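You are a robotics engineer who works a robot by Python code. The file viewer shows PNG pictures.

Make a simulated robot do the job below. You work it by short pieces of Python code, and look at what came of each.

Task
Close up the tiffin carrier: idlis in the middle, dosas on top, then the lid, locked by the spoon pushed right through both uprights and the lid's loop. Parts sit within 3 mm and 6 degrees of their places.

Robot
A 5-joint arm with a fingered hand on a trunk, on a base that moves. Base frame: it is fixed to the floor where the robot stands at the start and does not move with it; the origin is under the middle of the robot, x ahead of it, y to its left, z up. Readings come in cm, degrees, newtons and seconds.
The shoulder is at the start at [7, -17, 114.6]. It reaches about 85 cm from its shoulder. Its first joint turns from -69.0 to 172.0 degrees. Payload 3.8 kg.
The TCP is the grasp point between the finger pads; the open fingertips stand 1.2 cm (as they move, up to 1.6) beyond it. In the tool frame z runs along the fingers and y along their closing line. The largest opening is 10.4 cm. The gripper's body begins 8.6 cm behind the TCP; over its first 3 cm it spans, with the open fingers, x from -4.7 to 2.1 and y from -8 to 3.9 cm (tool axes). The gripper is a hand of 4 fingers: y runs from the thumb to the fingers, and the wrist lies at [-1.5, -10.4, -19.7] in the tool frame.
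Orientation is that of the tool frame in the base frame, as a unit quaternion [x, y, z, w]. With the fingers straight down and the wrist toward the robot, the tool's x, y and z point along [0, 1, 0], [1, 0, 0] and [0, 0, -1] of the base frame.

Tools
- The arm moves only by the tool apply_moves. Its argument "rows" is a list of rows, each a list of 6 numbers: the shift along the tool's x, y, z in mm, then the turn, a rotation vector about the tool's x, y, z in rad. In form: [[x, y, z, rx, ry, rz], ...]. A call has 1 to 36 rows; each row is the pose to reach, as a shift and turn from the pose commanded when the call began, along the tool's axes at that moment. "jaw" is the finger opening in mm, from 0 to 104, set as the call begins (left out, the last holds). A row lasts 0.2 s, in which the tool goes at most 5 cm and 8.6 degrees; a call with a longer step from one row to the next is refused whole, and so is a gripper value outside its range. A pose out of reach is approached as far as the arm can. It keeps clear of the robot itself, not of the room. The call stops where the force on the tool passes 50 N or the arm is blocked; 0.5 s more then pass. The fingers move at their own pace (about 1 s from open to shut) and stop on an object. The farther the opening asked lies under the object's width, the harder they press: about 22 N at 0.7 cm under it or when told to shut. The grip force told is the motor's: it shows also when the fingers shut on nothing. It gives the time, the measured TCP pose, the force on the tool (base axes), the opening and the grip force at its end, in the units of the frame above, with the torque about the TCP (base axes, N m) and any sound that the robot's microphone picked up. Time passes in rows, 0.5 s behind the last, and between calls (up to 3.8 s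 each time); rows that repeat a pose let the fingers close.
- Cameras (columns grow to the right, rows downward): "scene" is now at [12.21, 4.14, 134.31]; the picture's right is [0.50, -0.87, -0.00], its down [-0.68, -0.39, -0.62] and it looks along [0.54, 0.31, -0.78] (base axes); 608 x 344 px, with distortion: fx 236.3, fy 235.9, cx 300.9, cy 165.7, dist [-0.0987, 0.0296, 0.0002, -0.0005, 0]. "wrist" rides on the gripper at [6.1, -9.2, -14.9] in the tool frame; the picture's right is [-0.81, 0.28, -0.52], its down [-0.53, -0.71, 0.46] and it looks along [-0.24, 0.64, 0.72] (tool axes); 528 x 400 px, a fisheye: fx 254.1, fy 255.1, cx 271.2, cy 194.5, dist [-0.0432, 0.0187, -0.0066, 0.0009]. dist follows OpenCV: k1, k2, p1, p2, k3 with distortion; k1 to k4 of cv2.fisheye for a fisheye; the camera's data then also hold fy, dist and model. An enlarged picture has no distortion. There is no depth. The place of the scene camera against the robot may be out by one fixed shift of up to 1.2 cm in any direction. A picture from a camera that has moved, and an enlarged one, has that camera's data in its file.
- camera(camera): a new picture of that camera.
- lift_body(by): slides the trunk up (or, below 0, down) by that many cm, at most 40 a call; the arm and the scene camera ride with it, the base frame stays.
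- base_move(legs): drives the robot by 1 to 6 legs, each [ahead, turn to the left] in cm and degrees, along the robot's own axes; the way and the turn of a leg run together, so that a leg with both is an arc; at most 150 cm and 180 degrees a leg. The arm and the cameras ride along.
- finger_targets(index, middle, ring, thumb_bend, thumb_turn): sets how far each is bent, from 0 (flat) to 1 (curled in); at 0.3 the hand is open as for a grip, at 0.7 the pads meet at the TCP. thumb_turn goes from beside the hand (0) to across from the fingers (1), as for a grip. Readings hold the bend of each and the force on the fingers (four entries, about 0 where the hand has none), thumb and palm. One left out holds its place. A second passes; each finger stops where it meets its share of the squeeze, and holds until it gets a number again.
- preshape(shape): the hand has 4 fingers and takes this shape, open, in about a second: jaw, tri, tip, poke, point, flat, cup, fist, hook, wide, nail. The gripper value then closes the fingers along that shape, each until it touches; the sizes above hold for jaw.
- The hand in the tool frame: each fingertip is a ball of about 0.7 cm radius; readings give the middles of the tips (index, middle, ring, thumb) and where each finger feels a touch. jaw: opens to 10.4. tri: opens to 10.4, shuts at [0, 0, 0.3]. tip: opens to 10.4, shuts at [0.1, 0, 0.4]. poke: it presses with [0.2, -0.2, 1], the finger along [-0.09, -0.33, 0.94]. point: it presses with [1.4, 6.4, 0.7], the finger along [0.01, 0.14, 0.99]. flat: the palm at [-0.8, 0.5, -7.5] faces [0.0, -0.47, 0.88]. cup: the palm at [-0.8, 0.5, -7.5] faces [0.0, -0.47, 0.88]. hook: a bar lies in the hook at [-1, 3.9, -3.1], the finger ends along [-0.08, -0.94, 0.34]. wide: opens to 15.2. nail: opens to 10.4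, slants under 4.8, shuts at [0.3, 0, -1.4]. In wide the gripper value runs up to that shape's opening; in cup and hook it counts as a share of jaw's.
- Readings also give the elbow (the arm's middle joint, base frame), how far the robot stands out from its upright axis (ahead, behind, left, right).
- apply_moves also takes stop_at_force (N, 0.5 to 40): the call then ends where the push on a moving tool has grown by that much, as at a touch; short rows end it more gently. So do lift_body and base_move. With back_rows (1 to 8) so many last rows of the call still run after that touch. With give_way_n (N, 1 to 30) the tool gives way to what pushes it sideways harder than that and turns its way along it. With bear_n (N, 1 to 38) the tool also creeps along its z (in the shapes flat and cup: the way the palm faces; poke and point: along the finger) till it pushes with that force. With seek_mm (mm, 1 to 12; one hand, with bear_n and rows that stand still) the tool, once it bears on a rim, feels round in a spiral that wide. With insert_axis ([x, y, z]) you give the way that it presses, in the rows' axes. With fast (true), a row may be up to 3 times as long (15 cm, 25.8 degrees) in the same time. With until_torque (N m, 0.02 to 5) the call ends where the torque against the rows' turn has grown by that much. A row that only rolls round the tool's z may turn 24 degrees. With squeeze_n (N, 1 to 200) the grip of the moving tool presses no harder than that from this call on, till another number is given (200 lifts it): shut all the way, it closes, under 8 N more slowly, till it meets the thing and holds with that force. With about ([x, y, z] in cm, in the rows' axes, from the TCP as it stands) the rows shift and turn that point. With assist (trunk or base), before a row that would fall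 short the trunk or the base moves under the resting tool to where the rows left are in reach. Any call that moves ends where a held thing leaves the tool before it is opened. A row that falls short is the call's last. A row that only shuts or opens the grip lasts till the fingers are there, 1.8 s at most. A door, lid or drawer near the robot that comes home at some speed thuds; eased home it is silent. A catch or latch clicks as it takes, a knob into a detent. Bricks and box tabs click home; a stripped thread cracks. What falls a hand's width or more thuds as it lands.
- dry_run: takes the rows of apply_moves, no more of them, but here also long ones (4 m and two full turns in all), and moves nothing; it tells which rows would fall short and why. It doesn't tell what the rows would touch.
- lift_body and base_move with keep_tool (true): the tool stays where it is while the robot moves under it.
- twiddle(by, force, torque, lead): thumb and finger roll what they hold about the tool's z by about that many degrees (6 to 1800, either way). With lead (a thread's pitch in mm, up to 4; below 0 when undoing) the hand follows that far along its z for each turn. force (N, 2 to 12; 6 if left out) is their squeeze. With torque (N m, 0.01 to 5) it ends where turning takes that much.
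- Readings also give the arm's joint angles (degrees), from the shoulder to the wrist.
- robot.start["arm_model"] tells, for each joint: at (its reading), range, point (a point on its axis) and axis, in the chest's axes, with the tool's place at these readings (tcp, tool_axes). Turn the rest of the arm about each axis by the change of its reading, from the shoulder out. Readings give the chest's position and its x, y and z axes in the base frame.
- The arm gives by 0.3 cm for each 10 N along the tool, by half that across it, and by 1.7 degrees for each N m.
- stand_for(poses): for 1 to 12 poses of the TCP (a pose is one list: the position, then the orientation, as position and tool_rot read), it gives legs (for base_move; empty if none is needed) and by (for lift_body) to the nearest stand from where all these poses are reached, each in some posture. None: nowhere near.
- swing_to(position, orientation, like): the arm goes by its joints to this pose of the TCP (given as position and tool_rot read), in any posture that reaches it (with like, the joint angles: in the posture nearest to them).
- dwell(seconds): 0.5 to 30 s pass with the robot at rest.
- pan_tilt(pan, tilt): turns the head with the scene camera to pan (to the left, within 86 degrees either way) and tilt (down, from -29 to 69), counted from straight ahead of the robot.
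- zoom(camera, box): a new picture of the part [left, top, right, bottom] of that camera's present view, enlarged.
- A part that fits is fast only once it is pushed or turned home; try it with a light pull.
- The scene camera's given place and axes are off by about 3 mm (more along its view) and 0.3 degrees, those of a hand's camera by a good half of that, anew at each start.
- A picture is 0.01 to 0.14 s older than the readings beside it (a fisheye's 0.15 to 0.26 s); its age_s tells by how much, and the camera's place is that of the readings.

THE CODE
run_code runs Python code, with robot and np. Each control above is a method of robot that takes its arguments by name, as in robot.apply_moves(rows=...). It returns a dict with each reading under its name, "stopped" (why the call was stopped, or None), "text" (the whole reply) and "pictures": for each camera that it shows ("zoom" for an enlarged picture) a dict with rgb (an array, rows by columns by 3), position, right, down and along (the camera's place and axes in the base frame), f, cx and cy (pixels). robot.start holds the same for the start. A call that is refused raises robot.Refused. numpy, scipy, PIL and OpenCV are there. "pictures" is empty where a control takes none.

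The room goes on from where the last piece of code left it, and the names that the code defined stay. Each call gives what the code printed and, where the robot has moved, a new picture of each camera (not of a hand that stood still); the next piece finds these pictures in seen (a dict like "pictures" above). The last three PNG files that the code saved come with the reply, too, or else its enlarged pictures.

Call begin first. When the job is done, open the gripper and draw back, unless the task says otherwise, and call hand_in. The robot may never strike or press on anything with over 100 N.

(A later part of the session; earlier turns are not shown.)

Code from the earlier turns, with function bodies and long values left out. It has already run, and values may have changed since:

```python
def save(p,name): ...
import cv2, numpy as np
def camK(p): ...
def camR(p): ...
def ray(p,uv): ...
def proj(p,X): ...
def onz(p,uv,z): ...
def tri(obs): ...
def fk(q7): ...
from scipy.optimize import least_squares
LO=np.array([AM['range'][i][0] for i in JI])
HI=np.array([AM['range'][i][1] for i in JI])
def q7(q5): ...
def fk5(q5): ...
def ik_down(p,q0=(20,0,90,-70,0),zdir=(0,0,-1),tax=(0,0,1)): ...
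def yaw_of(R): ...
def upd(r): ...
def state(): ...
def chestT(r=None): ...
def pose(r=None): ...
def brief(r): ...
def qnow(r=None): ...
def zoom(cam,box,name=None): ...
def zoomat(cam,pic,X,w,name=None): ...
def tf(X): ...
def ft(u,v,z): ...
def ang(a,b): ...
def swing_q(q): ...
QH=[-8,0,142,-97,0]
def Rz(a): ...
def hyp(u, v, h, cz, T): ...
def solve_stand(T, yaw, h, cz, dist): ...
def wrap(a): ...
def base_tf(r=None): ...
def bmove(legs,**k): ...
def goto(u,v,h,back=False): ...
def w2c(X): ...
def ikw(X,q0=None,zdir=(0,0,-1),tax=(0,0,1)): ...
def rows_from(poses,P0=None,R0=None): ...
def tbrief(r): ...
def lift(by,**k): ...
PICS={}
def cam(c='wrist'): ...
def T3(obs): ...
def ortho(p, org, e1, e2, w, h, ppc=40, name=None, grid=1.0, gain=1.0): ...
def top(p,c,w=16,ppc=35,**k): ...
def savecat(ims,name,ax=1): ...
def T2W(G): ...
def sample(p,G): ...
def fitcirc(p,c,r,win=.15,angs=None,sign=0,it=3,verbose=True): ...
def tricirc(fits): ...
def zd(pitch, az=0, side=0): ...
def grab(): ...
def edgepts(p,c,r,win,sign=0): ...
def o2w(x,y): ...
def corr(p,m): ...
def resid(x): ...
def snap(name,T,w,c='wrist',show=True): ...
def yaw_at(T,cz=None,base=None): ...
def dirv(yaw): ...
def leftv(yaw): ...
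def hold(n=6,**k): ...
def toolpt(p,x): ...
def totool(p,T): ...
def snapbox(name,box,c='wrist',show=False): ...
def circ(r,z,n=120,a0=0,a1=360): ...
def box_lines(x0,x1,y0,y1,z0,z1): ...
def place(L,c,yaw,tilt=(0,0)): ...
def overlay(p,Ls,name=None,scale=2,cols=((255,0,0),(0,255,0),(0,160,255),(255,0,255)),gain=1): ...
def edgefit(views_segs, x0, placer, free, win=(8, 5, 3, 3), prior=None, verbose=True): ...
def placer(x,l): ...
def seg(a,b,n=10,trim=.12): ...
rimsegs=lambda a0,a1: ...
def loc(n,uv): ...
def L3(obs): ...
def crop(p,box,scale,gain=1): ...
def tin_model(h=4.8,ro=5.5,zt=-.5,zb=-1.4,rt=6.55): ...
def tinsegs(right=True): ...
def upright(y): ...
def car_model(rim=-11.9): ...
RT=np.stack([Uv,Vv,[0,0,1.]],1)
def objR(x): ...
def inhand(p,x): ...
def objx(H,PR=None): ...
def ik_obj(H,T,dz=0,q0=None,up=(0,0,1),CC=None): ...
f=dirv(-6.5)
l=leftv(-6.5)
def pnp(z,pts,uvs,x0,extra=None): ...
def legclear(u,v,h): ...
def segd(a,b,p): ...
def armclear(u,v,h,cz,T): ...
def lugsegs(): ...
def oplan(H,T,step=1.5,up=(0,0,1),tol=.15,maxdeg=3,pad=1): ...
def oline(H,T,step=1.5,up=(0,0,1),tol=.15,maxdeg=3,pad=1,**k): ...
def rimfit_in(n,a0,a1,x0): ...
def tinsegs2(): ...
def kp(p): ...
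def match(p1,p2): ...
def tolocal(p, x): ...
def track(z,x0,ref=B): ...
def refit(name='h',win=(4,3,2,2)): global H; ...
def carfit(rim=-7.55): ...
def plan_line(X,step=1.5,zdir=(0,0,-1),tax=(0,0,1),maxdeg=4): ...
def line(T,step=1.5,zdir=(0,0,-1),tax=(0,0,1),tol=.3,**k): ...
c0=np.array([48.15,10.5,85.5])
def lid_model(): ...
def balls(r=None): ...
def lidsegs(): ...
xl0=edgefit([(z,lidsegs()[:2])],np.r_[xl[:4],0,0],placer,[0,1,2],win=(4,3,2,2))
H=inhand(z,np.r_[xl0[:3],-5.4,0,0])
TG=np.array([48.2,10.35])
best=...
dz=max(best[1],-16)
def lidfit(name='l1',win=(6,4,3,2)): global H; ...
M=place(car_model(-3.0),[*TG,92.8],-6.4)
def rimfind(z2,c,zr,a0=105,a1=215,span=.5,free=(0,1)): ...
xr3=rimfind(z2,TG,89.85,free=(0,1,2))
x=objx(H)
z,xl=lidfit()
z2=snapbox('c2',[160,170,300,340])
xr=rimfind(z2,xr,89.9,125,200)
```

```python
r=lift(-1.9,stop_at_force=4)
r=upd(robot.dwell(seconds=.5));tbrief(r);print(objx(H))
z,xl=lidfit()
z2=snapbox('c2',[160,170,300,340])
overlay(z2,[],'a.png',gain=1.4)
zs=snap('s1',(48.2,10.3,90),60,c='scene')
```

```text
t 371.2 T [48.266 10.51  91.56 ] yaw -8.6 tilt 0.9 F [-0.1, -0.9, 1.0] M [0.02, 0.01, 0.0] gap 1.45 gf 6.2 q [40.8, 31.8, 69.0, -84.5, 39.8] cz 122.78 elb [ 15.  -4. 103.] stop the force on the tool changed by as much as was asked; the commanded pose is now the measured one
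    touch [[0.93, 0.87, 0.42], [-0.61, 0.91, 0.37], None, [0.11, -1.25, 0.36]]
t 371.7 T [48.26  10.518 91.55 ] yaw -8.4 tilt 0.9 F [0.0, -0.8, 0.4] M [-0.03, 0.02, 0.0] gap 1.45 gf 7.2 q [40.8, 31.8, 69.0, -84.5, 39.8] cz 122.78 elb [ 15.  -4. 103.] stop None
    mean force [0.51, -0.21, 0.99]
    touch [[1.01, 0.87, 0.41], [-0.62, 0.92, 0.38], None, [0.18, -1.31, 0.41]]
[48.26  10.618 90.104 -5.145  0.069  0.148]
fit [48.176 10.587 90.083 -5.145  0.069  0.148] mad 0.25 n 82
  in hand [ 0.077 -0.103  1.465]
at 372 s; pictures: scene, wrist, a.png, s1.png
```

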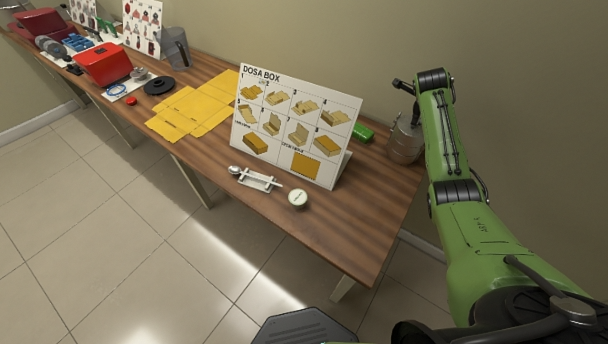

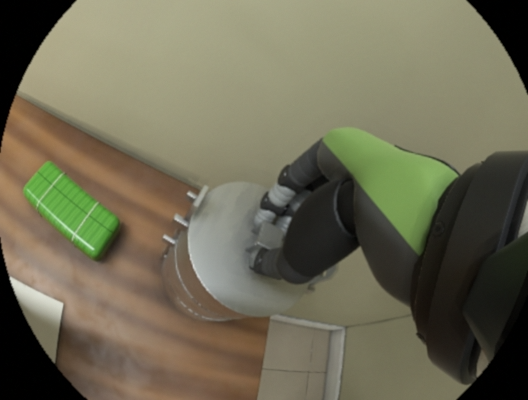

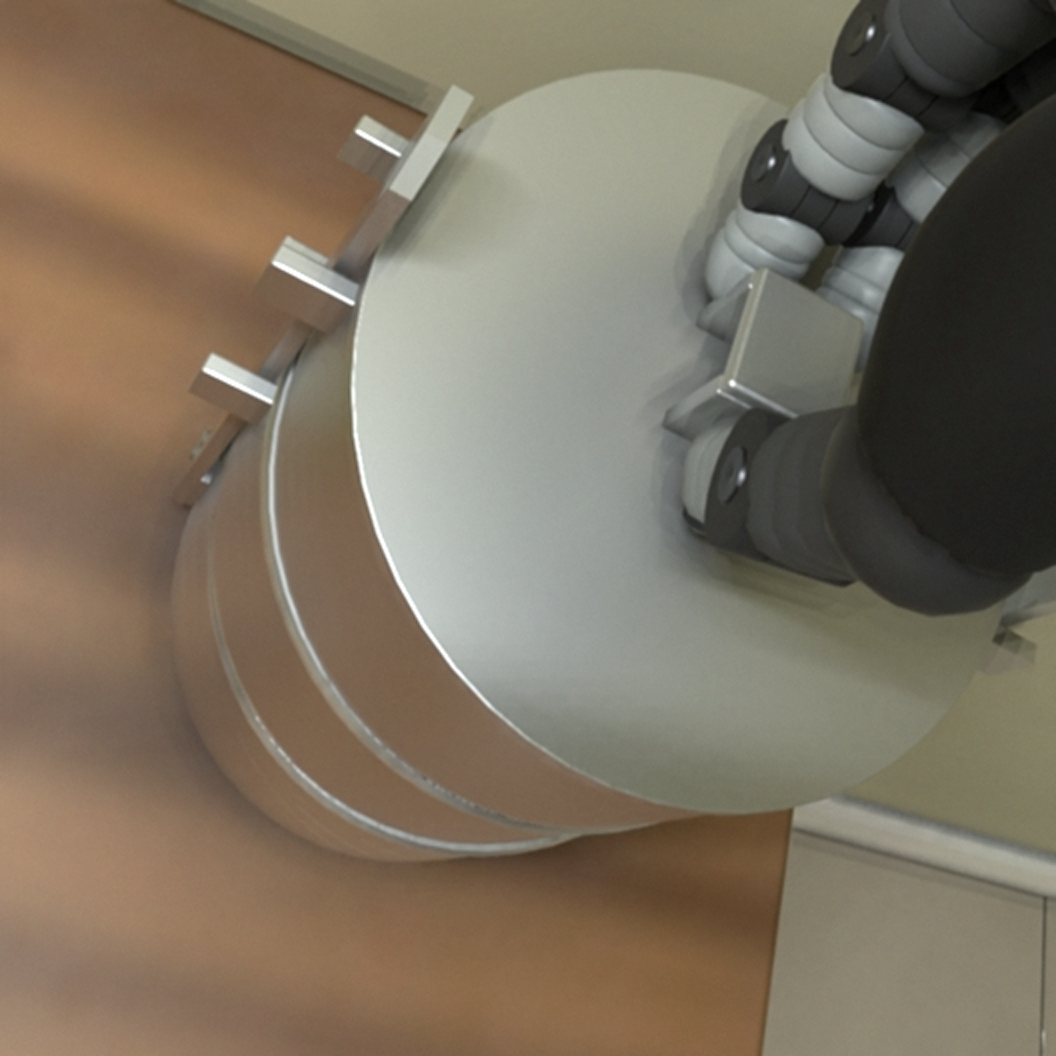

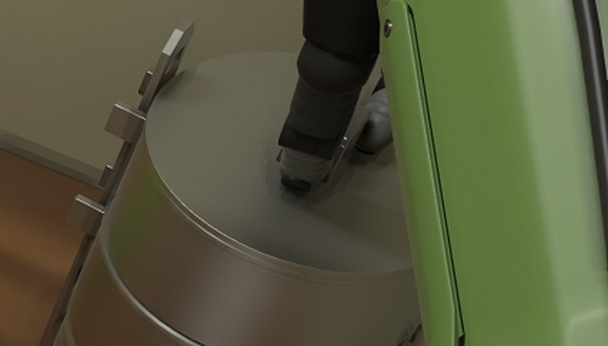

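```python
r=hold(6,bear_n=10);print(r['text'][-400:])
r=upd(robot.apply_moves(rows=[[0,0,-3.5,0,0,0]]*3));tbrief(r)
r=hold(5,jaw=50)
r=lift(9,stop_at_force=5)
r=line((33,4,99),step=2)
r=line((29,4,88),step=2)
k4=snap('k4',(48.2,10.4,86),170,show=False)
k5=snap('k5',(48.2,10.4,90.5),120,show=False)
savecat([ortho(k4,c0-1.34*f,-l,(0,0,1),16,19,55,gain=1.5)],'a.png')
savecat([top(k5,(48.2,10.5,92.0),w=15,ppc=60,gain=1.4)],'b.png')
```

```text
t 373.1 T [48.314 10.597 91.5  ] yaw -8.6 tilt 0.8 F [0.7, -0.5, 9.7] M [-0.06, 0.07, -0.06] gap 1.39 gf 9.1 q [40.7, 31.7, 68.7, -83.9, 40.0] cz 122.87 elb [ 15.  -4. 103.] stop None
    mean force [0.89, -0.6, 6.94]
    touch [[0.84, 0.88, 0.54], [-0.76, 1.02, 0.42], None, [0.25, -1.57, 0.68]]
   ff [5.8, 5.6, 0.0, 0.1, 14.6, 0.0] tips [[0.79, 1.26, 0.36], [-0.87, 1.37, 0.4], [-2.52, -0.36, -6.68], [-0.01, -1.67, 0.27]]
7, 0.0, 68.7, 0.0, -83.9, 40.0]
elbow: [69.86, 6.03, 102.85]
joints allow a turn about the tool's z of: [0.0, 0.0]
trunk travel left (down, up): [-68.0, 26.0]
robot x, y, heading: [40.46, -27.58, 99.9]
stands out: [65.6, 27.2, 30.9, 54.9]
chest position: [40.47, -27.72, 122.87]
chest axes: [[-0.174, 0.9847, 0.0013], [-0.9847, -0.174, -0.0006], [-0.0003, -0.0014, 1.0]]
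head pan, tilt: [-12.0, 52.0]
t 373.7 T [48.33  10.609 91.51 ] yaw -8.5 tilt 0.8 F [0.6, -0.3, 4.9] M [-0.01, 0.05, -0.01] gap 1.37 gf 8.8 q [40.8, 31.7, 68.8, -84.2, 39.9] cz 122.76 elb [ 15.  -4. 103.] stop None
    mean force [1.12, -0.68, 5.36]
    touch [[0.8, 0.85, 0.55], [-0.7, 0.87, 0.4], None, [0.04, -1.21, 0.67]]
t 376.8 T [48.341 10.693 91.56 ] yaw -8.5 tilt 0.8 F [-0.7, -0.2, 0.3] M [0.04, 0.02, 0.01] gap 4.97 gf 0.0 q [40.9, 31.7, 68.8, -84.2, 39.9] cz 122.71 elb [ 15.  -4. 103.] stop None
    mean force [0.35, -0.32, 0.49]
   ff [0.1, 0.1, 0.1, 0.1, 0.1, 0.0] tips [[0.86, 3.22, 0.38], [-0.89, 3.2, 0.35], [-2.54, -0.77, -5.62], [0.11, -3.35, 0.36]]
t 383.2 T [ 48.449  10.699 100.51 ] yaw -8.5 tilt 0.8 F [0.2, 0.0, 0.5] M [0.0, 0.03, -0.04] gap 4.97 gf 0.1 q [41.1, 31.8, 69.0, -84.6, 39.7] cz 131.51 elb [ 15.  -4. 112.] stop None
t 385.7 T [32.949  4.044 99.04 ] yaw -30.6 tilt 0.3 F [0.5, -0.3, 0.1] M [-0.02, -0.02, 0.02] gap 4.97 gf 0.1 q [16.1, 36.1, 109.5, -115.4, 70.7] cz 131.51 elb [  9. -13. 106.] stop None
t 387.5 T [29.007  4.027 87.88 ] yaw -11.8 tilt 0.3 F [0.5, -0.6, -0.1] M [-0.01, 0.02, 0.01] gap 4.97 gf 0.0 q [-1.9, 33.2, 109.5, -90.0, 65.5] cz 131.51 elb [  2. -18. 103.] stop None
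at 387 s; pictures: scene, wrist, a.png, b.png
```

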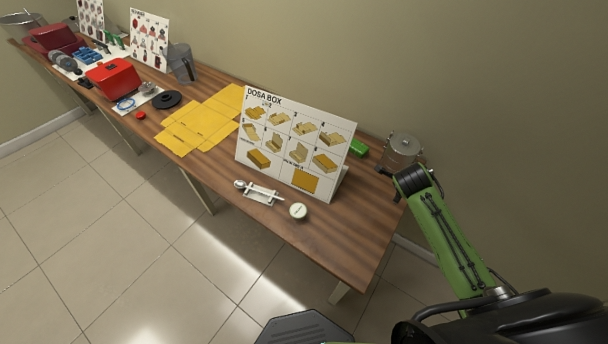

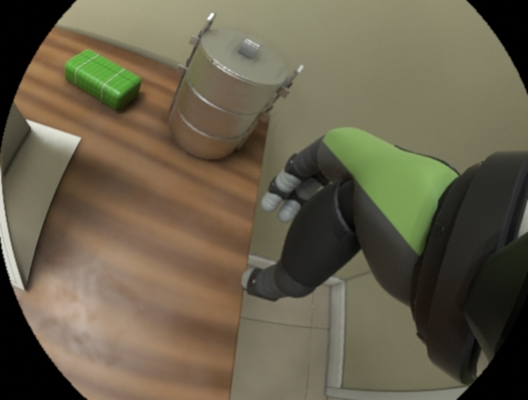

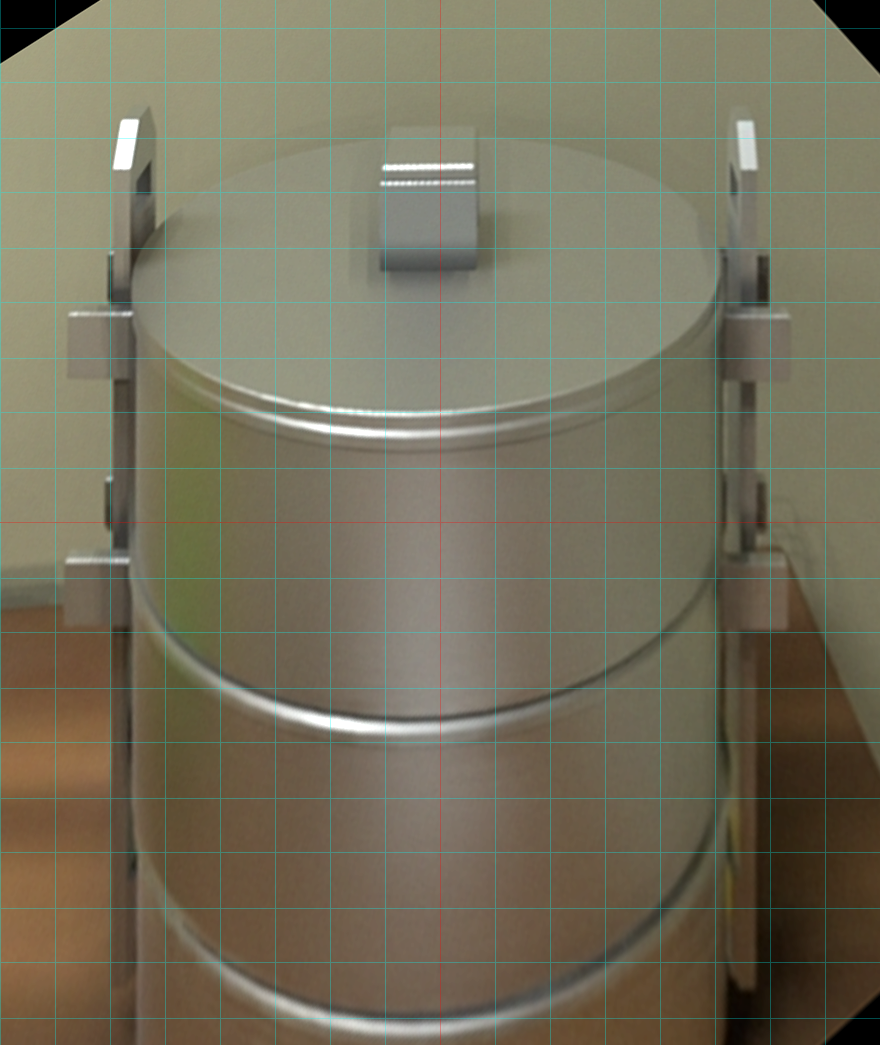

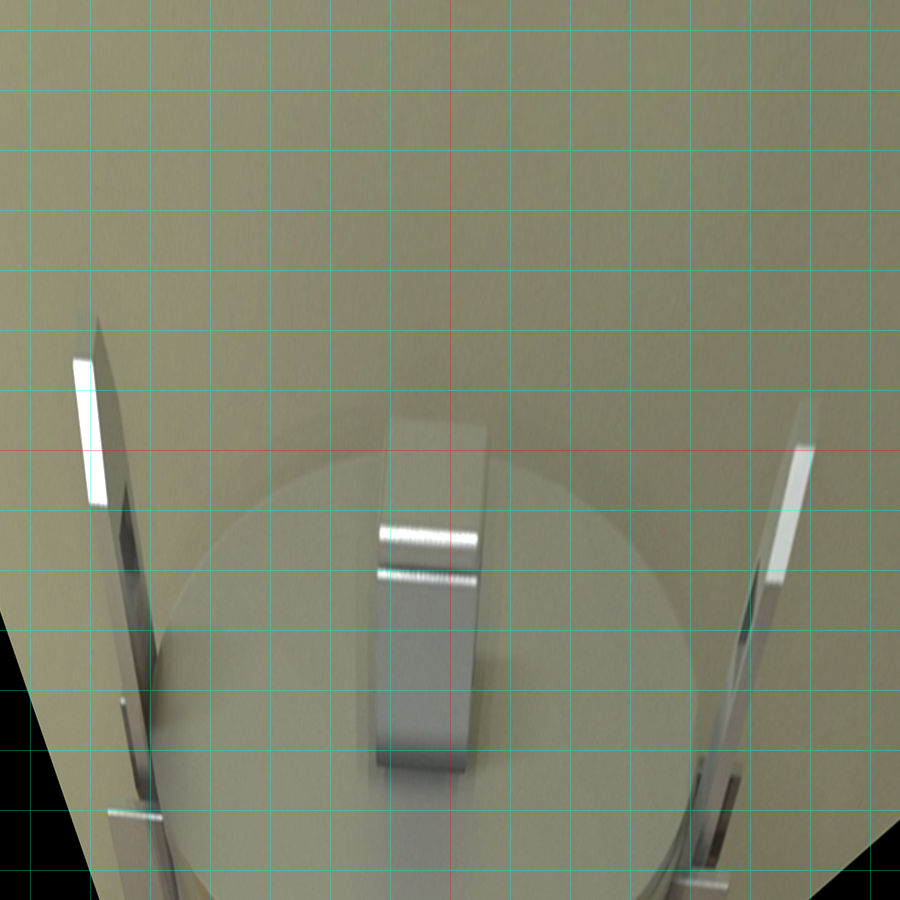

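```python
zs=snap('sp_s',(8,46,78.3),80,c='scene')
for z_ in (-45,-52,-60,-67):
  for x in (20,28,36,44):
    out=''
    for y in (-40,-32,-24,-17,-10):
        best=None
        for s in (160,-160):
            q,e,R,pts=ik_down(np.array([x,y,z_]),q0=(30,5,40,-100,s))
            if e<.1 and abs(q[4])>90: best=(q,R)
        out+=(' %5.0f(%3.0f %3.0f %3.0f %4.0f %4.0f)'%(yaw_of(best[1]),*best[0])) if best else ' '*14+'--'+' '*13
    print(z_,x,out)
```

```text
-45 20    -77(-50  55 135  -91  119)              --                           --                           --                           --             
-45 28   -103(-18  36 122 -115  111)              --                           --                           --                           --             
-45 36               --                           --                           --                           --                           --             
-45 44               --                           --                           --                           --                           --             
-52 20   -118(-28  32 115 -108  128)              --                           --                           --                           --             
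-52 28               --                           --                           --                           --                           --             
-52 36               --                           --                           --                           --                           --             
-52 44   -169( 35  20  42 -113  152)              --                           --                           --                           --             
-60 20   -136(-19  25  94 -103  139)  -155(-15  16  95 -113  154)              --                           --                           --             
-60 28   -147( -2  22  79 -107  141)  -160( -0  14  81 -115  156)              --                           --                           --             
-60 36   -160( 18  20  53 -105  148)  -167( 16  13  60 -112  159)  -175( 16   5  62 -115  172)              --                172( 17  -8  60 -114 -167)
-60 44               --                           --                           --                           --                           --             
-67 20   -147(-10  21  71  -92  145)  -160( -9  13  75 -100  158)  -172( -8   5  76 -104  171)              --                168( -8  -8  75 -103 -167)
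-67 28   -156(  7  19  52  -93  148)  -165(  6  12  58 -100  160)  -174(  6   5  61 -103  172)              --                171(  7  -8  59 -102 -167)
-67 36               --               -174( 34  11  13  -83  164)              --                           --                175( 28  -7  25  -90 -170)
-67 44               --                           --                           --                           --                           --
at 387 s; pictures: sp_s.png
```

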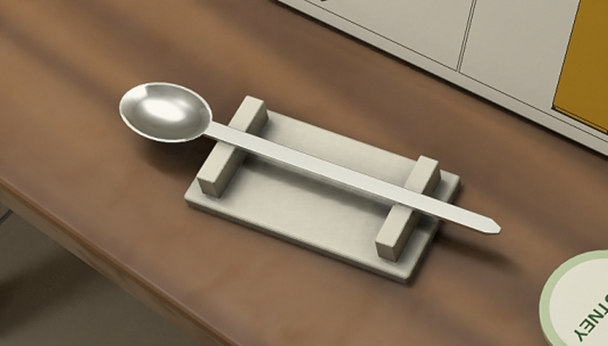

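```python
r=lift(13.5)
r=line((20,8,106),step=2)
swing_q(QH)
r=goto(-29,46.5,22)
r=upd(robot.pan_tilt(pan=-10,tilt=62))
zs=snap('sp_s',(8,46,78.3),100,c='scene',show=False)
```

```text
t 389.6 T [ 29.044   3.979 101.29 ] yaw -11.8 tilt 0.1 F [0.9, 0.4, -0.2] M [0.02, -0.02, -0.01] gap 4.97 gf 0.1 q [-2.0, 33.1, 109.2, -89.5, 65.5] cz 145.07 elb [  2. -18. 116.] stop None
t 391.4 T [ 19.955   7.915 106.15 ] yaw 8.0 tilt 0.2 F [-1.1, 0.9, -0.1] M [-0.02, -0.01, 0.01] gap 4.97 gf 0.1 q [-7.9, 27.7, 130.3, -95.1, 50.0] cz 145.08 elb [ -2. -19. 115.] stop None
t 393.1 P [ 49.17  12.61 108.92] yaw 100.0 tilt 0.3 F [0.1, 0.0, 0.6] M [0.01, -0.01, 0.02] gap 4.97 gf 0.1 q [-7.8, 0.1, 141.9, -97.2, 0.0] base [40.46, -27.58, 99.9] chestz 145.08 stop None
t 400.7 P [ 28.48  34.46 109.02] yaw 74.0 tilt 0.1 F [0.3, 0.0, 0.2] M [0.0, 0.03, -0.02] gap 4.97 gf 0.1 q [-8.0, 0.1, 142.0, -97.0, 0.1] base [3.14, 2.26, 73.9] chestz 145.13 stop None
   base(table) [-28.74  47.06  21.1 ] chest [-28.888  46.858 145.13 ]
at 402 s; pictures: scene, wrist, 394_zoom.png
```

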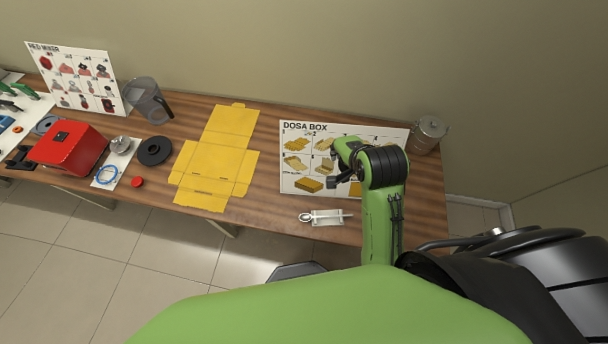

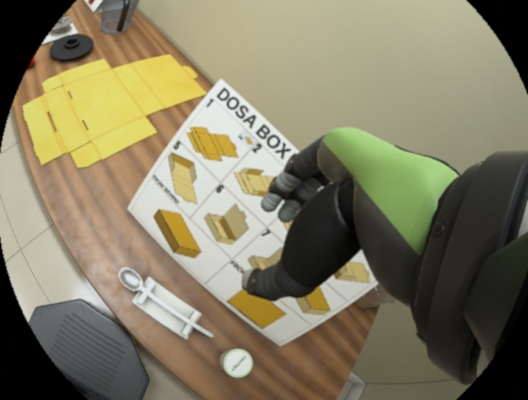

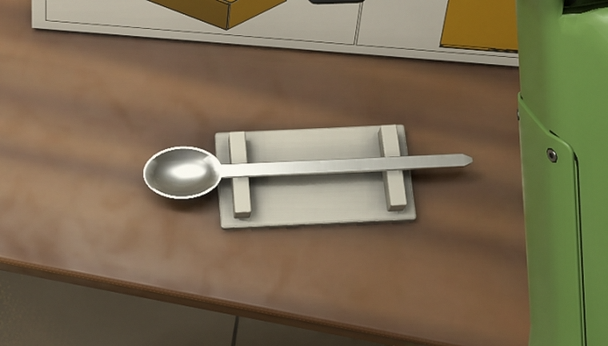

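```python
r=line((9,40,97),step=2)
r=lift(-9)
a=snap('sp2',(7,47,78.3),210,show=False)
r=line((2,41,83),step=1.5)
b=snap('sp3',(7,47,78.3),220,show=False)
b2=snap('sp3b',(5.5,53,78.3),110,show=False)
overlay(a,[],'a.png');overlay(b,[],'b.png');overlay(b2,[],'c.png')
```

```text
t 403.6 T [ 9.173 40.132 96.91 ] yaw 13.4 tilt 0.2 F [-0.3, 0.1, 0.5] M [0.02, 0.02, 0.0] gap 4.97 gf 0.1 q [-27.6, 10.6, 129.0, -65.1, 15.8] cz 145.13 elb [-26.  23. 114.] stop None
t 405.3 T [ 9.241 40.108 88.06 ] yaw 13.4 tilt 0.0 F [-0.4, -0.2, 0.0] M [0.0, 0.0, -0.02] gap 4.97 gf 0.1 q [-27.6, 10.7, 129.1, -65.2, 15.9] cz 136.11 elb [-26.  23. 105.] stop None
t 406.9 T [ 1.928 41.01  82.89 ] yaw 20.0 tilt 0.3 F [0.6, 0.3, 0.2] M [-0.03, 0.01, -0.03] gap 4.97 gf 0.0 q [-38.9, 2.9, 124.3, -48.5, 4.0] cz 136.11 elb [-33.  25. 108.] stop None
at 407 s; pictures: scene, wrist, a.png, b.png, c.png
```

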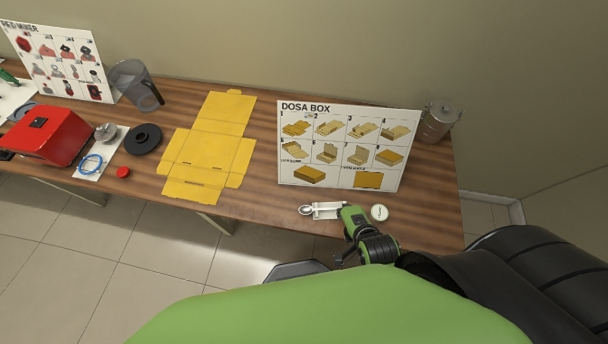

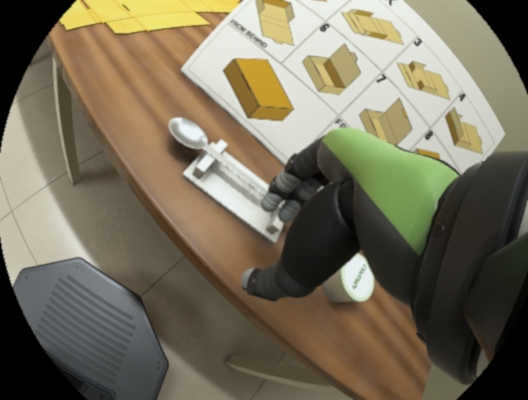

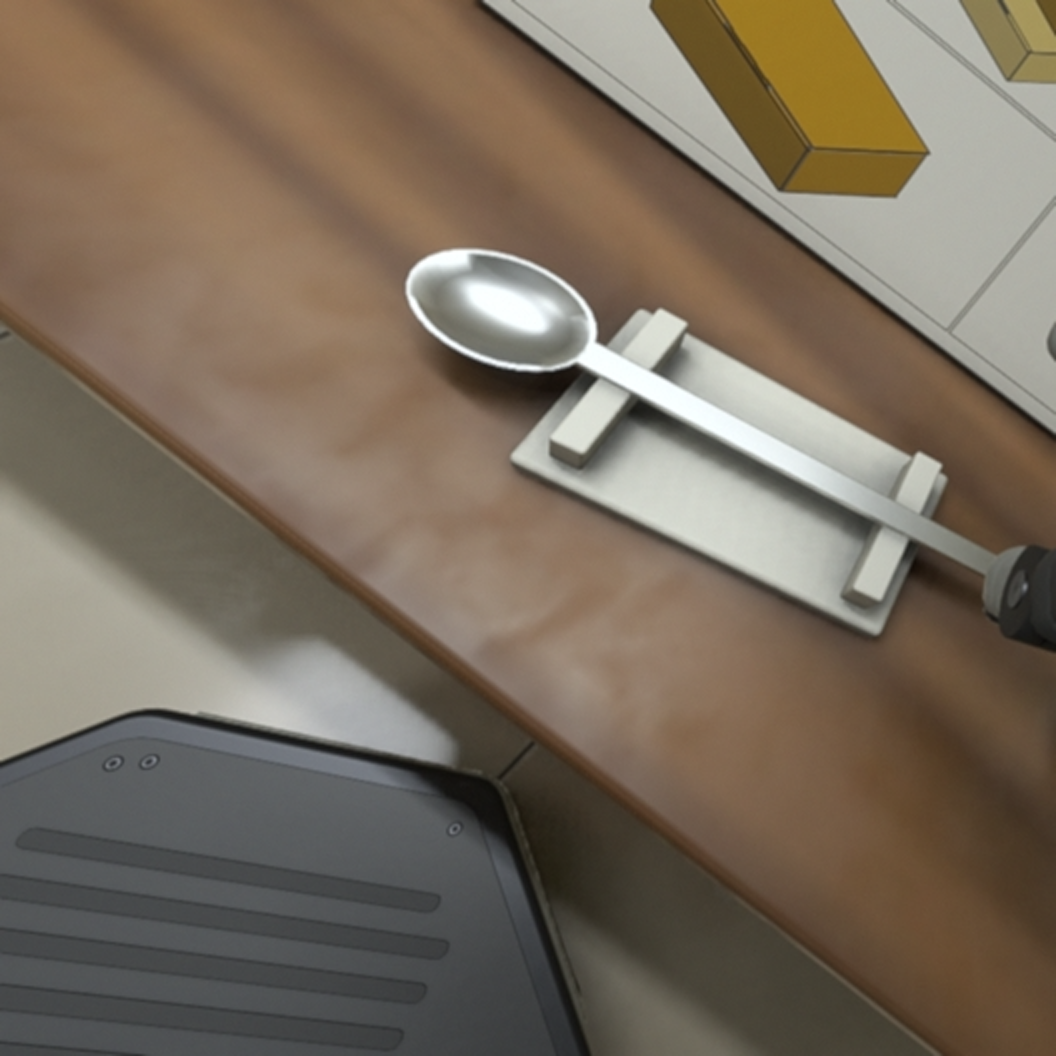

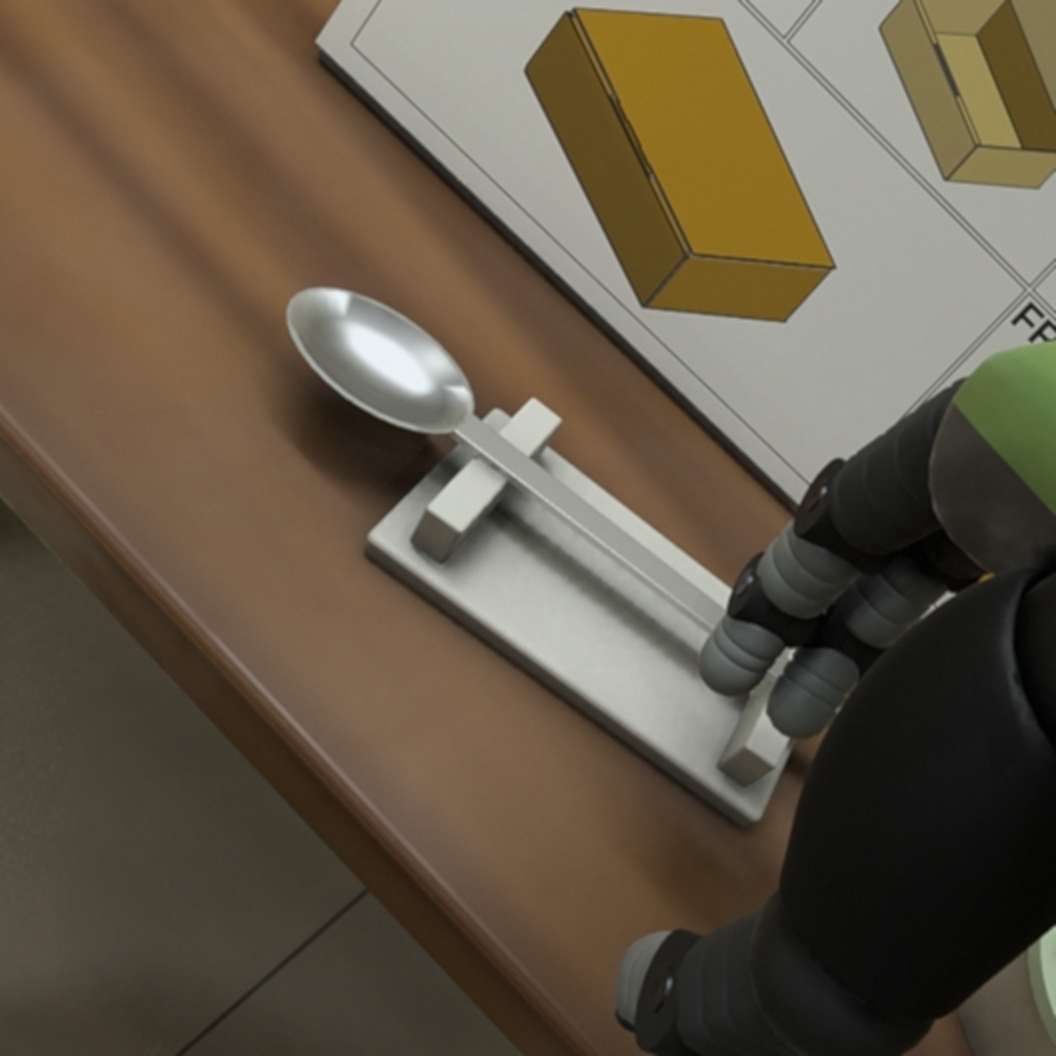

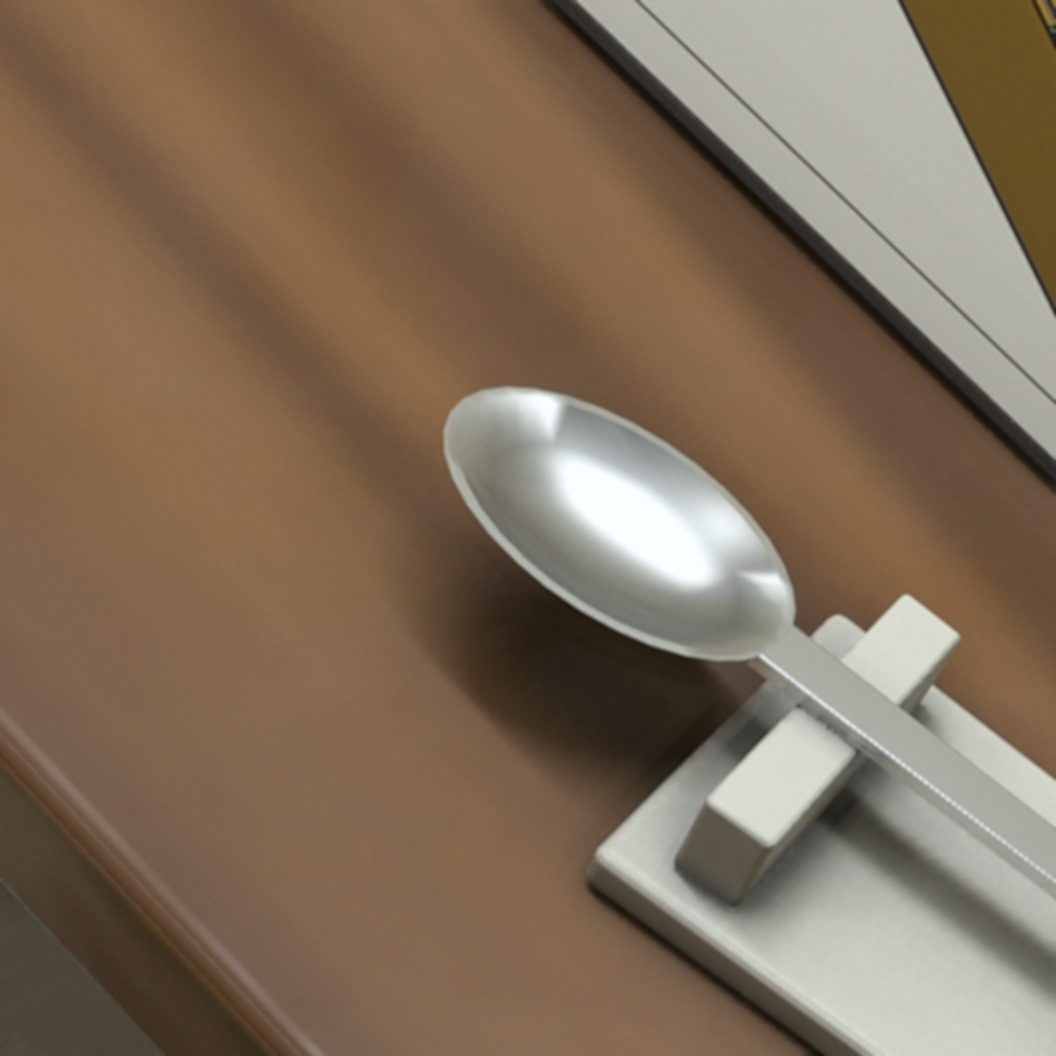

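```python
h2=lambda u,v:((u-.5)/2,(v-.5)/2)
print('bar1 near-right top');T3([('sp2',h2(582,451)),('sp3',h2(459,533))])
print('bar1 near-left top');T3([('sp2',h2(551,438)),('sp3',h2(427,509))])
print('bar1 far-right top');T3([('sp2',h2(688,322)),('sp3',h2(562,420))])
print('bar1 near-right bottom');T3([('sp2',h2(578,468)),('sp3',h2(442,562))])
print('neck near');T3([('sp2',h2(578,361)),('sp3',h2(454,429))])
print('neck far');T3([('sp2',h2(596,342)),('sp3',h2(473,414))])
print('plate corner');T3([('sp2',h2(511,457)),('sp3',h2(367,540))])
d=dirv(-76.5);n=leftv(-76.5)
c=np.array([7.3,47,78.2])
savecat([ortho(PICS[k],c,d,n,24,8,55,gain=g) for k,g in (('sp2',1),('sp3',1),('sp_s',1))],'a.png',0)
```

```text
bar1 near-right top
[ 5.001 49.217 77.795] [[np.float64(1.2), np.float64(0.8)], [np.float64(-1.1), np.float64(-1.2)]]
bar1 near-left top
[ 4.718 50.029 77.898] [[np.float64(0.8), np.float64(0.5)], [np.float64(-0.7), np.float64(-0.8)]]
bar1 far-right top
[ 9.817 50.377 77.879] [[np.float64(0.9), np.float64(0.7)], [np.float64(-0.9), np.float64(-1.0)]]
bar1 near-right bottom
[ 4.883 49.164 76.62 ] [[np.float64(1.2), np.float64(0.8)], [np.float64(-1.1), np.float64(-1.2)]]
neck near
[ 6.593 51.273 78.271] [[np.float64(0.3), np.float64(0.2)], [np.float64(-0.3), np.float64(-0.3)]]
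neck far
[ 7.31  51.399 78.319] [[np.float64(0.6), np.float64(0.4)], [np.float64(-0.5), np.float64(-0.6)]]
plate corner
[ 4.122 50.74  76.017] [[np.float64(1.1), np.float64(0.7)], [np.float64(-1.1), np.float64(-1.1)]]
at 407 s; pictures: a.png
```

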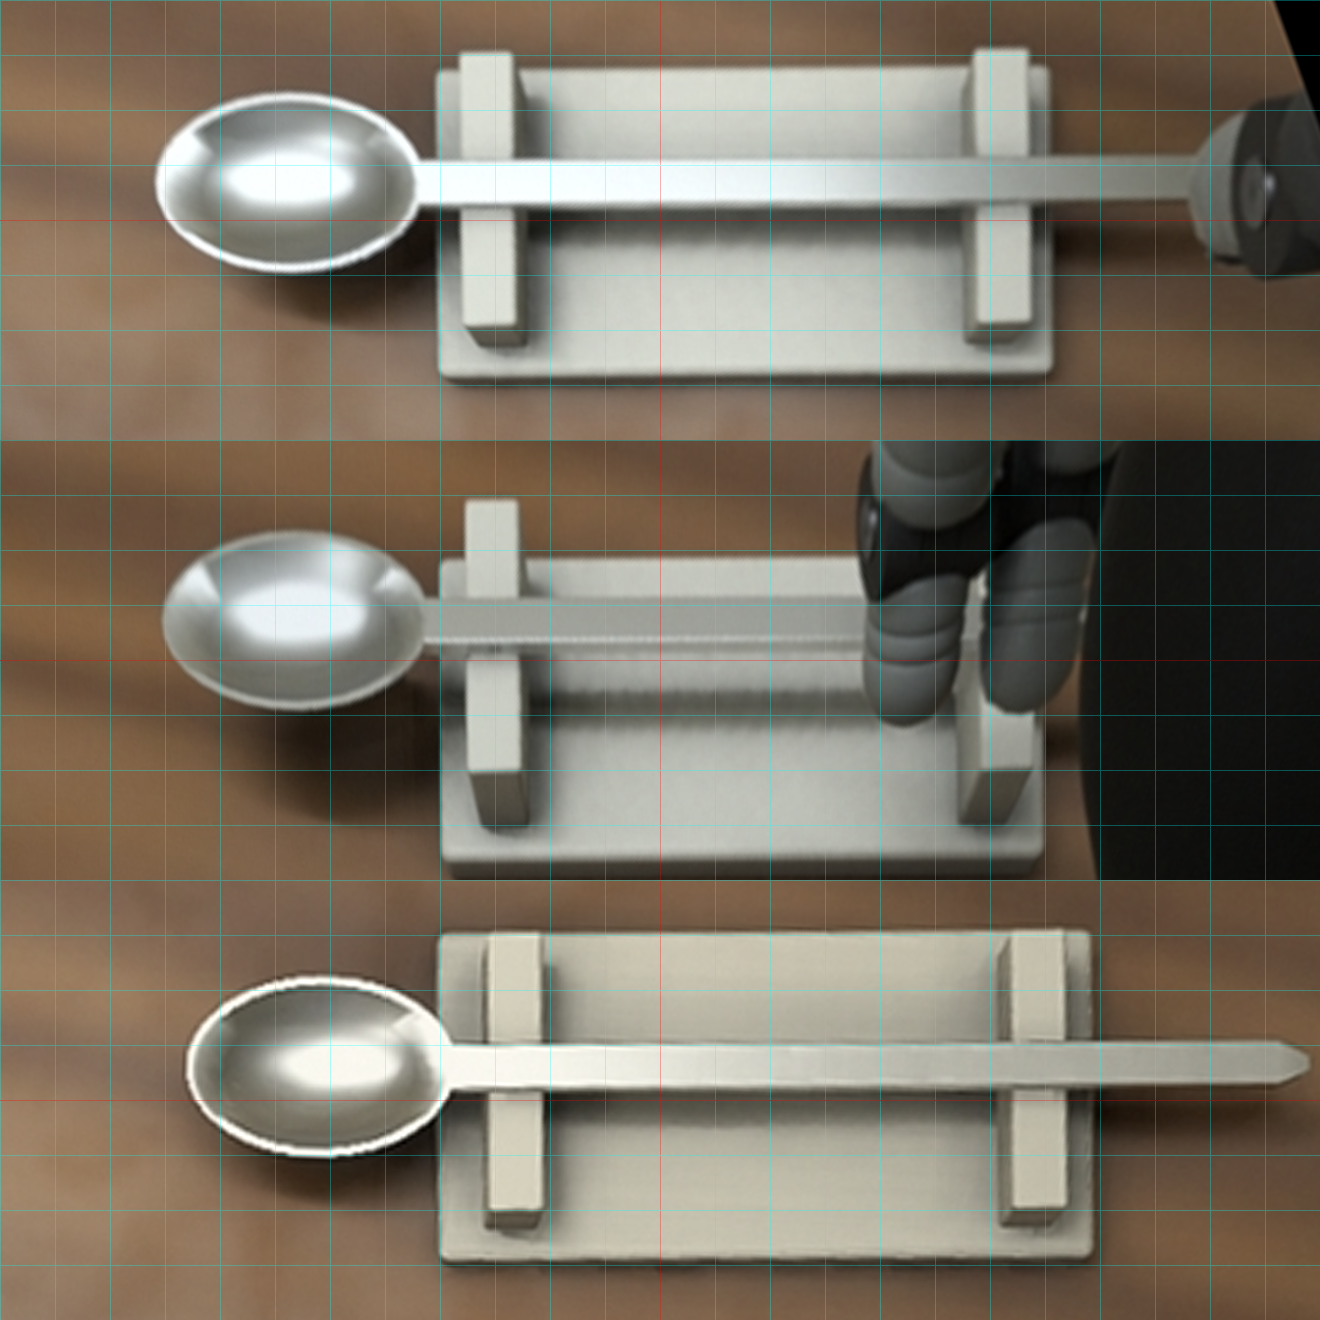

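```python
AX=83.5;HC=np.array([48.2,10.55,91.4])
def ik_axis(p,xdir,q0):
    def res(q):
        P,R,_=fk5(q);return np.r_[P-p,30*(R[:,0]-xdir)]
    s=least_squares(res,np.clip(q0,LO+.01,HI-.01),bounds=(LO,HI));P,R,pts=fk5(s.x)
    return s.x,np.linalg.norm(s.fun),R,pts
def segseg(a,b,c,d):
    return min(segd(c,d,a+(b-a)*t) for t in np.linspace(0,1,15))
def evalstand(u,v,h,cz,ss=(-20,-16,-12,-7.7),vis=True):
    out=[];q=np.array([25,30,80,-85,60.]);B=np.array([u,v,cz]);Rh=Rz(h)
    for s in ss:
        T=HC+s*dirv(AX)+[0,0,.4]
        q,e,R,pts=ik_axis(hyp(u,v,h,cz,T),Rz(-h)@dirv(AX),q)
        Rw=Rh@R;roll=np.degrees(np.arcsin(Rw[2,1]))
        if Rw[2,2]>0: e=99
        m=min((q-LO).min(),(HI-q).min())
        cl=0
        if vis:
            P=pts@Rh.T+B;hole=HC+(-5.95 if s<-14 else 5.65)*dirv(AX)
            a=np.arctan2(*(hole-B)[[1,0]]);cp=B+np.array([5*np.cos(np.radians(h))+8*np.cos(a),5*np.sin(np.radians(h))+8*np.sin(a),20])
            cl=min(segseg(P[3],P[5],cp,hole)-5.5,segseg(P[5],T+Rw@[-1,-1,-6],cp,hole)-5,segseg(P[1],P[3],cp,hole)-7.5,segd(cp,hole,T+Rw@[6.1,-9.2,-14.9])-3)
        out.append((e,roll,m,cl,q))
    return out
import itertools,time
t0=time.time();RES=[]
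for u,v,h,cz in itertools.product((-32,-24,-16,-8,0,8),(0,-10,-20,-30,-40),(40,55,70,85),(124,134,144)):
    if legclear(u,v,h).min()<2: continue
    o=evalstand(u,v,h,cz,ss=(-19,-7.7))
    if max(a[0] for a in o)<.1: RES.append(((u,v,h,cz),[a[1] for a in o],min(a[2] for a in o),[a[3] for a in o],o[0][4]))
print(time.time()-t0,len(RES))
RES.sort(key=lambda a:max(abs(np.array(a[1]))))
for a in RES[:40]: print(a[0],np.round(a[1],1),'margin %.0f'%a[2],'vis',np.round(a[3],1),a[4].round(0))
```

```text
19.185517072677612 86
(0, -30, 85, 144) [-0.7 -4.5] margin 23 vis [-2.  -1.6] [-28.  39. 111. -90. 108.]
(-8, -30, 85, 144) [5.9 1. ] margin 32 vis [-1.4 -1.7] [-27.  46. 101. -83. 110.]
(-16, -40, 85, 144) [ 5.2 -6.4] margin 32 vis [-1.8  0.5] [ -1.  42.  74. -74.  92.]
(-8, -40, 85, 144) [ 1.1 -7. ] margin 30 vis [-1.7 -0.8] [ -6.  38.  88. -85.  95.]
(0, -40, 85, 134) [ 1.2 -7.1] margin 4 vis [-3.1 -1.3] [  -7.   38.  115. -111.   95.]
(-16, -30, 70, 134) [ 7.5 -4.7] margin 25 vis [-2.7  1.5] [ -3.  44. 101. -90.  82.]
(-24, -10, 55, 144) [ 7.8 -0.7] margin 54 vis [0.9 0.6] [ -5.  43.  78. -55.  73.]
(0, -30, 85, 134) [7.8 1.6] margin 6 vis [-0.6 -3.2] [ -29.   48.  128. -109.  113.]
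(-24, -20, 55, 134) [ 7.  -8.5] margin 35 vis [-0.6  3.3] [  9.  39.  89. -77.  63.]
(-8, -40, 85, 134) [ 8.5 -2. ] margin 14 vis [-3.  -1.4] [  -8.   46.  106. -101.   96.]
(-8, -30, 70, 134) [ 2.  -8.7] margin 15 vis [-2.3  1.4] [  -6.   39.  114. -100.   83.]
(-16, -30, 70, 144) [ 0.3 -9.5] margin 40 vis [-1.6  1.4] [ -0.  37.  83. -75.  79.]
(-24, -20, 70, 144) [9.6 2.2] margin 54 vis [-0.7 -0.8] [-12.  48.  77. -59.  90.]
(-16, -20, 55, 134) [  3.7 -10.1] margin 23 vis [-0.8  2.6] [  0.  37. 105. -88.  67.]
(-24, -30, 70, 134) [10.8 -4. ] margin 37 vis [-2.4  2.3] [  4.  47.  86. -78.  78.]
(-16, -20, 55, 124) [10.8 -7.5] margin 8 vis [-1.6  3.3] [   4.   43.  119. -101.   67.]
(-16, -30, 85, 144) [10.8  4.7] margin 41 vis [-1.2 -1.9] [-24.  50.  88. -74. 109.]
(0, -40, 85, 144) [ -4.9 -11. ] margin 22 vis [-1.6 -1.1] [ -8.  32.  99. -93.  96.]
(8, -30, 85, 144) [ -9.  -11.6] margin 17 vis [-2.4 -1.2] [-28.  31. 119. -95. 105.]
(-24, -10, 70, 144) [11.6  9.4] margin 33 vis [ 1.1 -0.7] [-33.  58.  81. -51. 109.]
(-24, -10, 40, 124) [ 12.  -11.6] margin 19 vis [0.5 5.7] [ 16.  35. 104. -85.  47.]
(-16, -20, 85, 144) [12.4 10.9] margin 20 vis [ 0.2 -1.3] [-46.  58.  95. -68. 129.]
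(-8, -30, 70, 144) [ -4.4 -12.5] margin 31 vis [-1.5  1.1] [ -6.  32.  96. -84.  82.]
(-24, -10, 40, 134) [  5.3 -13.5] margin 34 vis [1. 5.] [ 14.  30.  89. -74.  47.]
(-16, -40, 85, 134) [13.7  0.8] margin 24 vis [-2.7 -0.8] [ -6.  51.  93. -91.  96.]
(-24, -30, 85, 144) [13.7  5.6] margin 43 vis [-1.4 -1.5] [-16.  52.  71. -62. 104.]
(-16, -20, 55, 144) [ -2.8 -13.8] margin 40 vis [0.  2.5] [  2.  31.  87. -73.  65.]
(-24, -20, 55, 124) [14.2 -5.6] margin 20 vis [-1.4  3.9] [ 10.  45. 104. -89.  64.]
(-32, 0, 55, 144) [14.4  9.2] margin 46 vis [2.6 1. ] [ -4.  49.  57. -32.  75.]
(-32, -10, 70, 144) [14.6 10.4] margin 44 vis [ 1.  -0.5] [-17.  54.  59. -39.  95.]
(0, -30, 70, 134) [ -5.5 -14.7] margin 6 vis [-1.6  1.8] [  -8.   32.  123. -109.   83.]
(-32, 0, 70, 144) [13.7 14.7] margin 34 vis [1.3 1.1] [-32.  60.  56. -26. 109.]
(-16, -30, 70, 124) [15.4 -1.4] margin 11 vis [-2.1  1.8] [  -1.   52.  115. -103.   83.]
(-24, -10, 55, 134) [15.6  5.9] margin 39 vis [ 0.8 -0.2] [-14.  55.  98. -67.  84.]
(-24, -20, 85, 144) [15.8 13.4] margin 27 vis [ 0.1 -1.6] [-39.  59.  78. -57. 123.]
(-8, -30, 85, 134) [16.3  8.4] margin 14 vis [ 0.5 -3.1] [ -32.   57.  118. -101.  117.]
(-24, -40, 85, 134) [16.3 -3.9] margin 26 vis [-2.4  1.5] [ -1.  53.  77. -78.  92.]
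(-32, 0, 85, 144) [ 9.7 16.6] margin 15 vis [-1.6  0.5] [-51.  59.  45. -14. 133.]
(8, -40, 85, 144) [-12.3 -16.7] margin 16 vis [-1.3 -0.8] [ -9.  25. 106. -99.  95.]
(-32, -10, 85, 144) [15.6 17.4] margin 23 vis [ 0.1 -0.2] [-43.  60.  56. -33. 127.]
at 407 s; pictures: none, as the robot has not moved
```

```python
NECK=np.array([6.94,51.46,78.05]);SD=-76.1
GP=NECK+3.8*dirv(SD)
def chest_t():
    C,CR=chestT();return tf(C),RT.T@CR
def ikx(T,xdir,q0,dz=0,dh=0):
    c,Rc=chest_t();Rc=Rz(dh)@Rc;c=c+[0,0,dz]
    q,e,R,pts=ik_axis(Rc.T@(np.array(T)-c),Rc.T@np.array(xdir),np.array(q0,float))
    Rw=Rc@R;return q,e,np.degrees(np.arcsin(Rw[2,1]))
for dh in (0,3,6):
  for dz in (0,3,6,9):
    q,e,roll=ikx(GP+[0,0,.4],dirv(SD),(17,-8,60,-110,-165),dz,dh);print(dh,dz,q.round(0),'%.2f roll %.1f'%(e,roll))
A_=np.array([19.8,22.6,76.3]);B_=np.array([15.0,65.3,76.3]);C_=np.array([34.1,24.5,103.0])
cn=np.cross(B_-A_,C_-A_);cn/=np.linalg.norm(cn);cn*=np.sign(cn[2]);print(cn)
def clear(q,dz=0):
    c,Rc=chest_t();c=c+[0,0,dz];P,R,pts=fk5(np.array(q,float));Pw=Rc@P+c;Rw=Rc@R
    S=[(Rc@pts[5]+c,6),(Pw+Rw@[6.1,-9.2,-14.9],3.5),(Pw+Rw@[-1.3,-2,-10],6.5),(Pw+Rw@[-1,0,-4],5),(Pw,2.5)]
    dc=min((np.linalg.norm(p-np.array([34.1-(p[1]-24.5)*.112,p[1],103])) if (p-C_)@np.cross(cn,(A_-B_)/43)*np.sign(np.cross(cn,(A_-B_)/43)[2])>0 else (p-A_)@cn)-r for p,r in S)
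    return round(dc,1),round(min(p[2]-r for p,r in S),1),Pw.round(1)
print(clear(qnow()),clear(q,9))
```

```text
0 0 [   5.   -6.   84. -115. -170.] 1.06 roll -10.7
0 3 [  11.   -6.   69. -113. -170.] 0.00 roll -3.2
0 6 [  12.   -5.   62. -106. -170.] 0.00 roll -4.7
0 9 [  14.   -5.   53.  -97. -170.] 0.00 roll -6.3
3 0 [   2.   -5.   89. -115. -169.] 0.00 roll -12.9
3 3 [   2.   -4.   83. -108. -169.] 0.00 roll -14.0
3 6 [   3.   -4.   76. -101. -169.] 0.00 roll -15.1
3 9 [   4.   -4.   69.  -93. -169.] 0.00 roll -16.3
6 0 [  -5.   -3.   99. -107. -167.] 0.00 roll -22.8
6 3 [  -5.   -3.   93. -100. -167.] 0.00 roll -23.6
6 6 [  -5.   -3.   86.  -93. -167.] 0.00 roll -24.3
6 9 [  -4.   -3.   78.  -86. -167.] 0.00 roll -25.0
[-0.874 -0.098  0.475]
(np.float64(13.6), np.float64(80.4), array([ 1.9, 41.1, 82.9])) (np.float64(7.0), np.float64(76.0), array([ 7.7, 43.9, 78.5]))
at 407 s; pictures: none, as the robot has not moved
```

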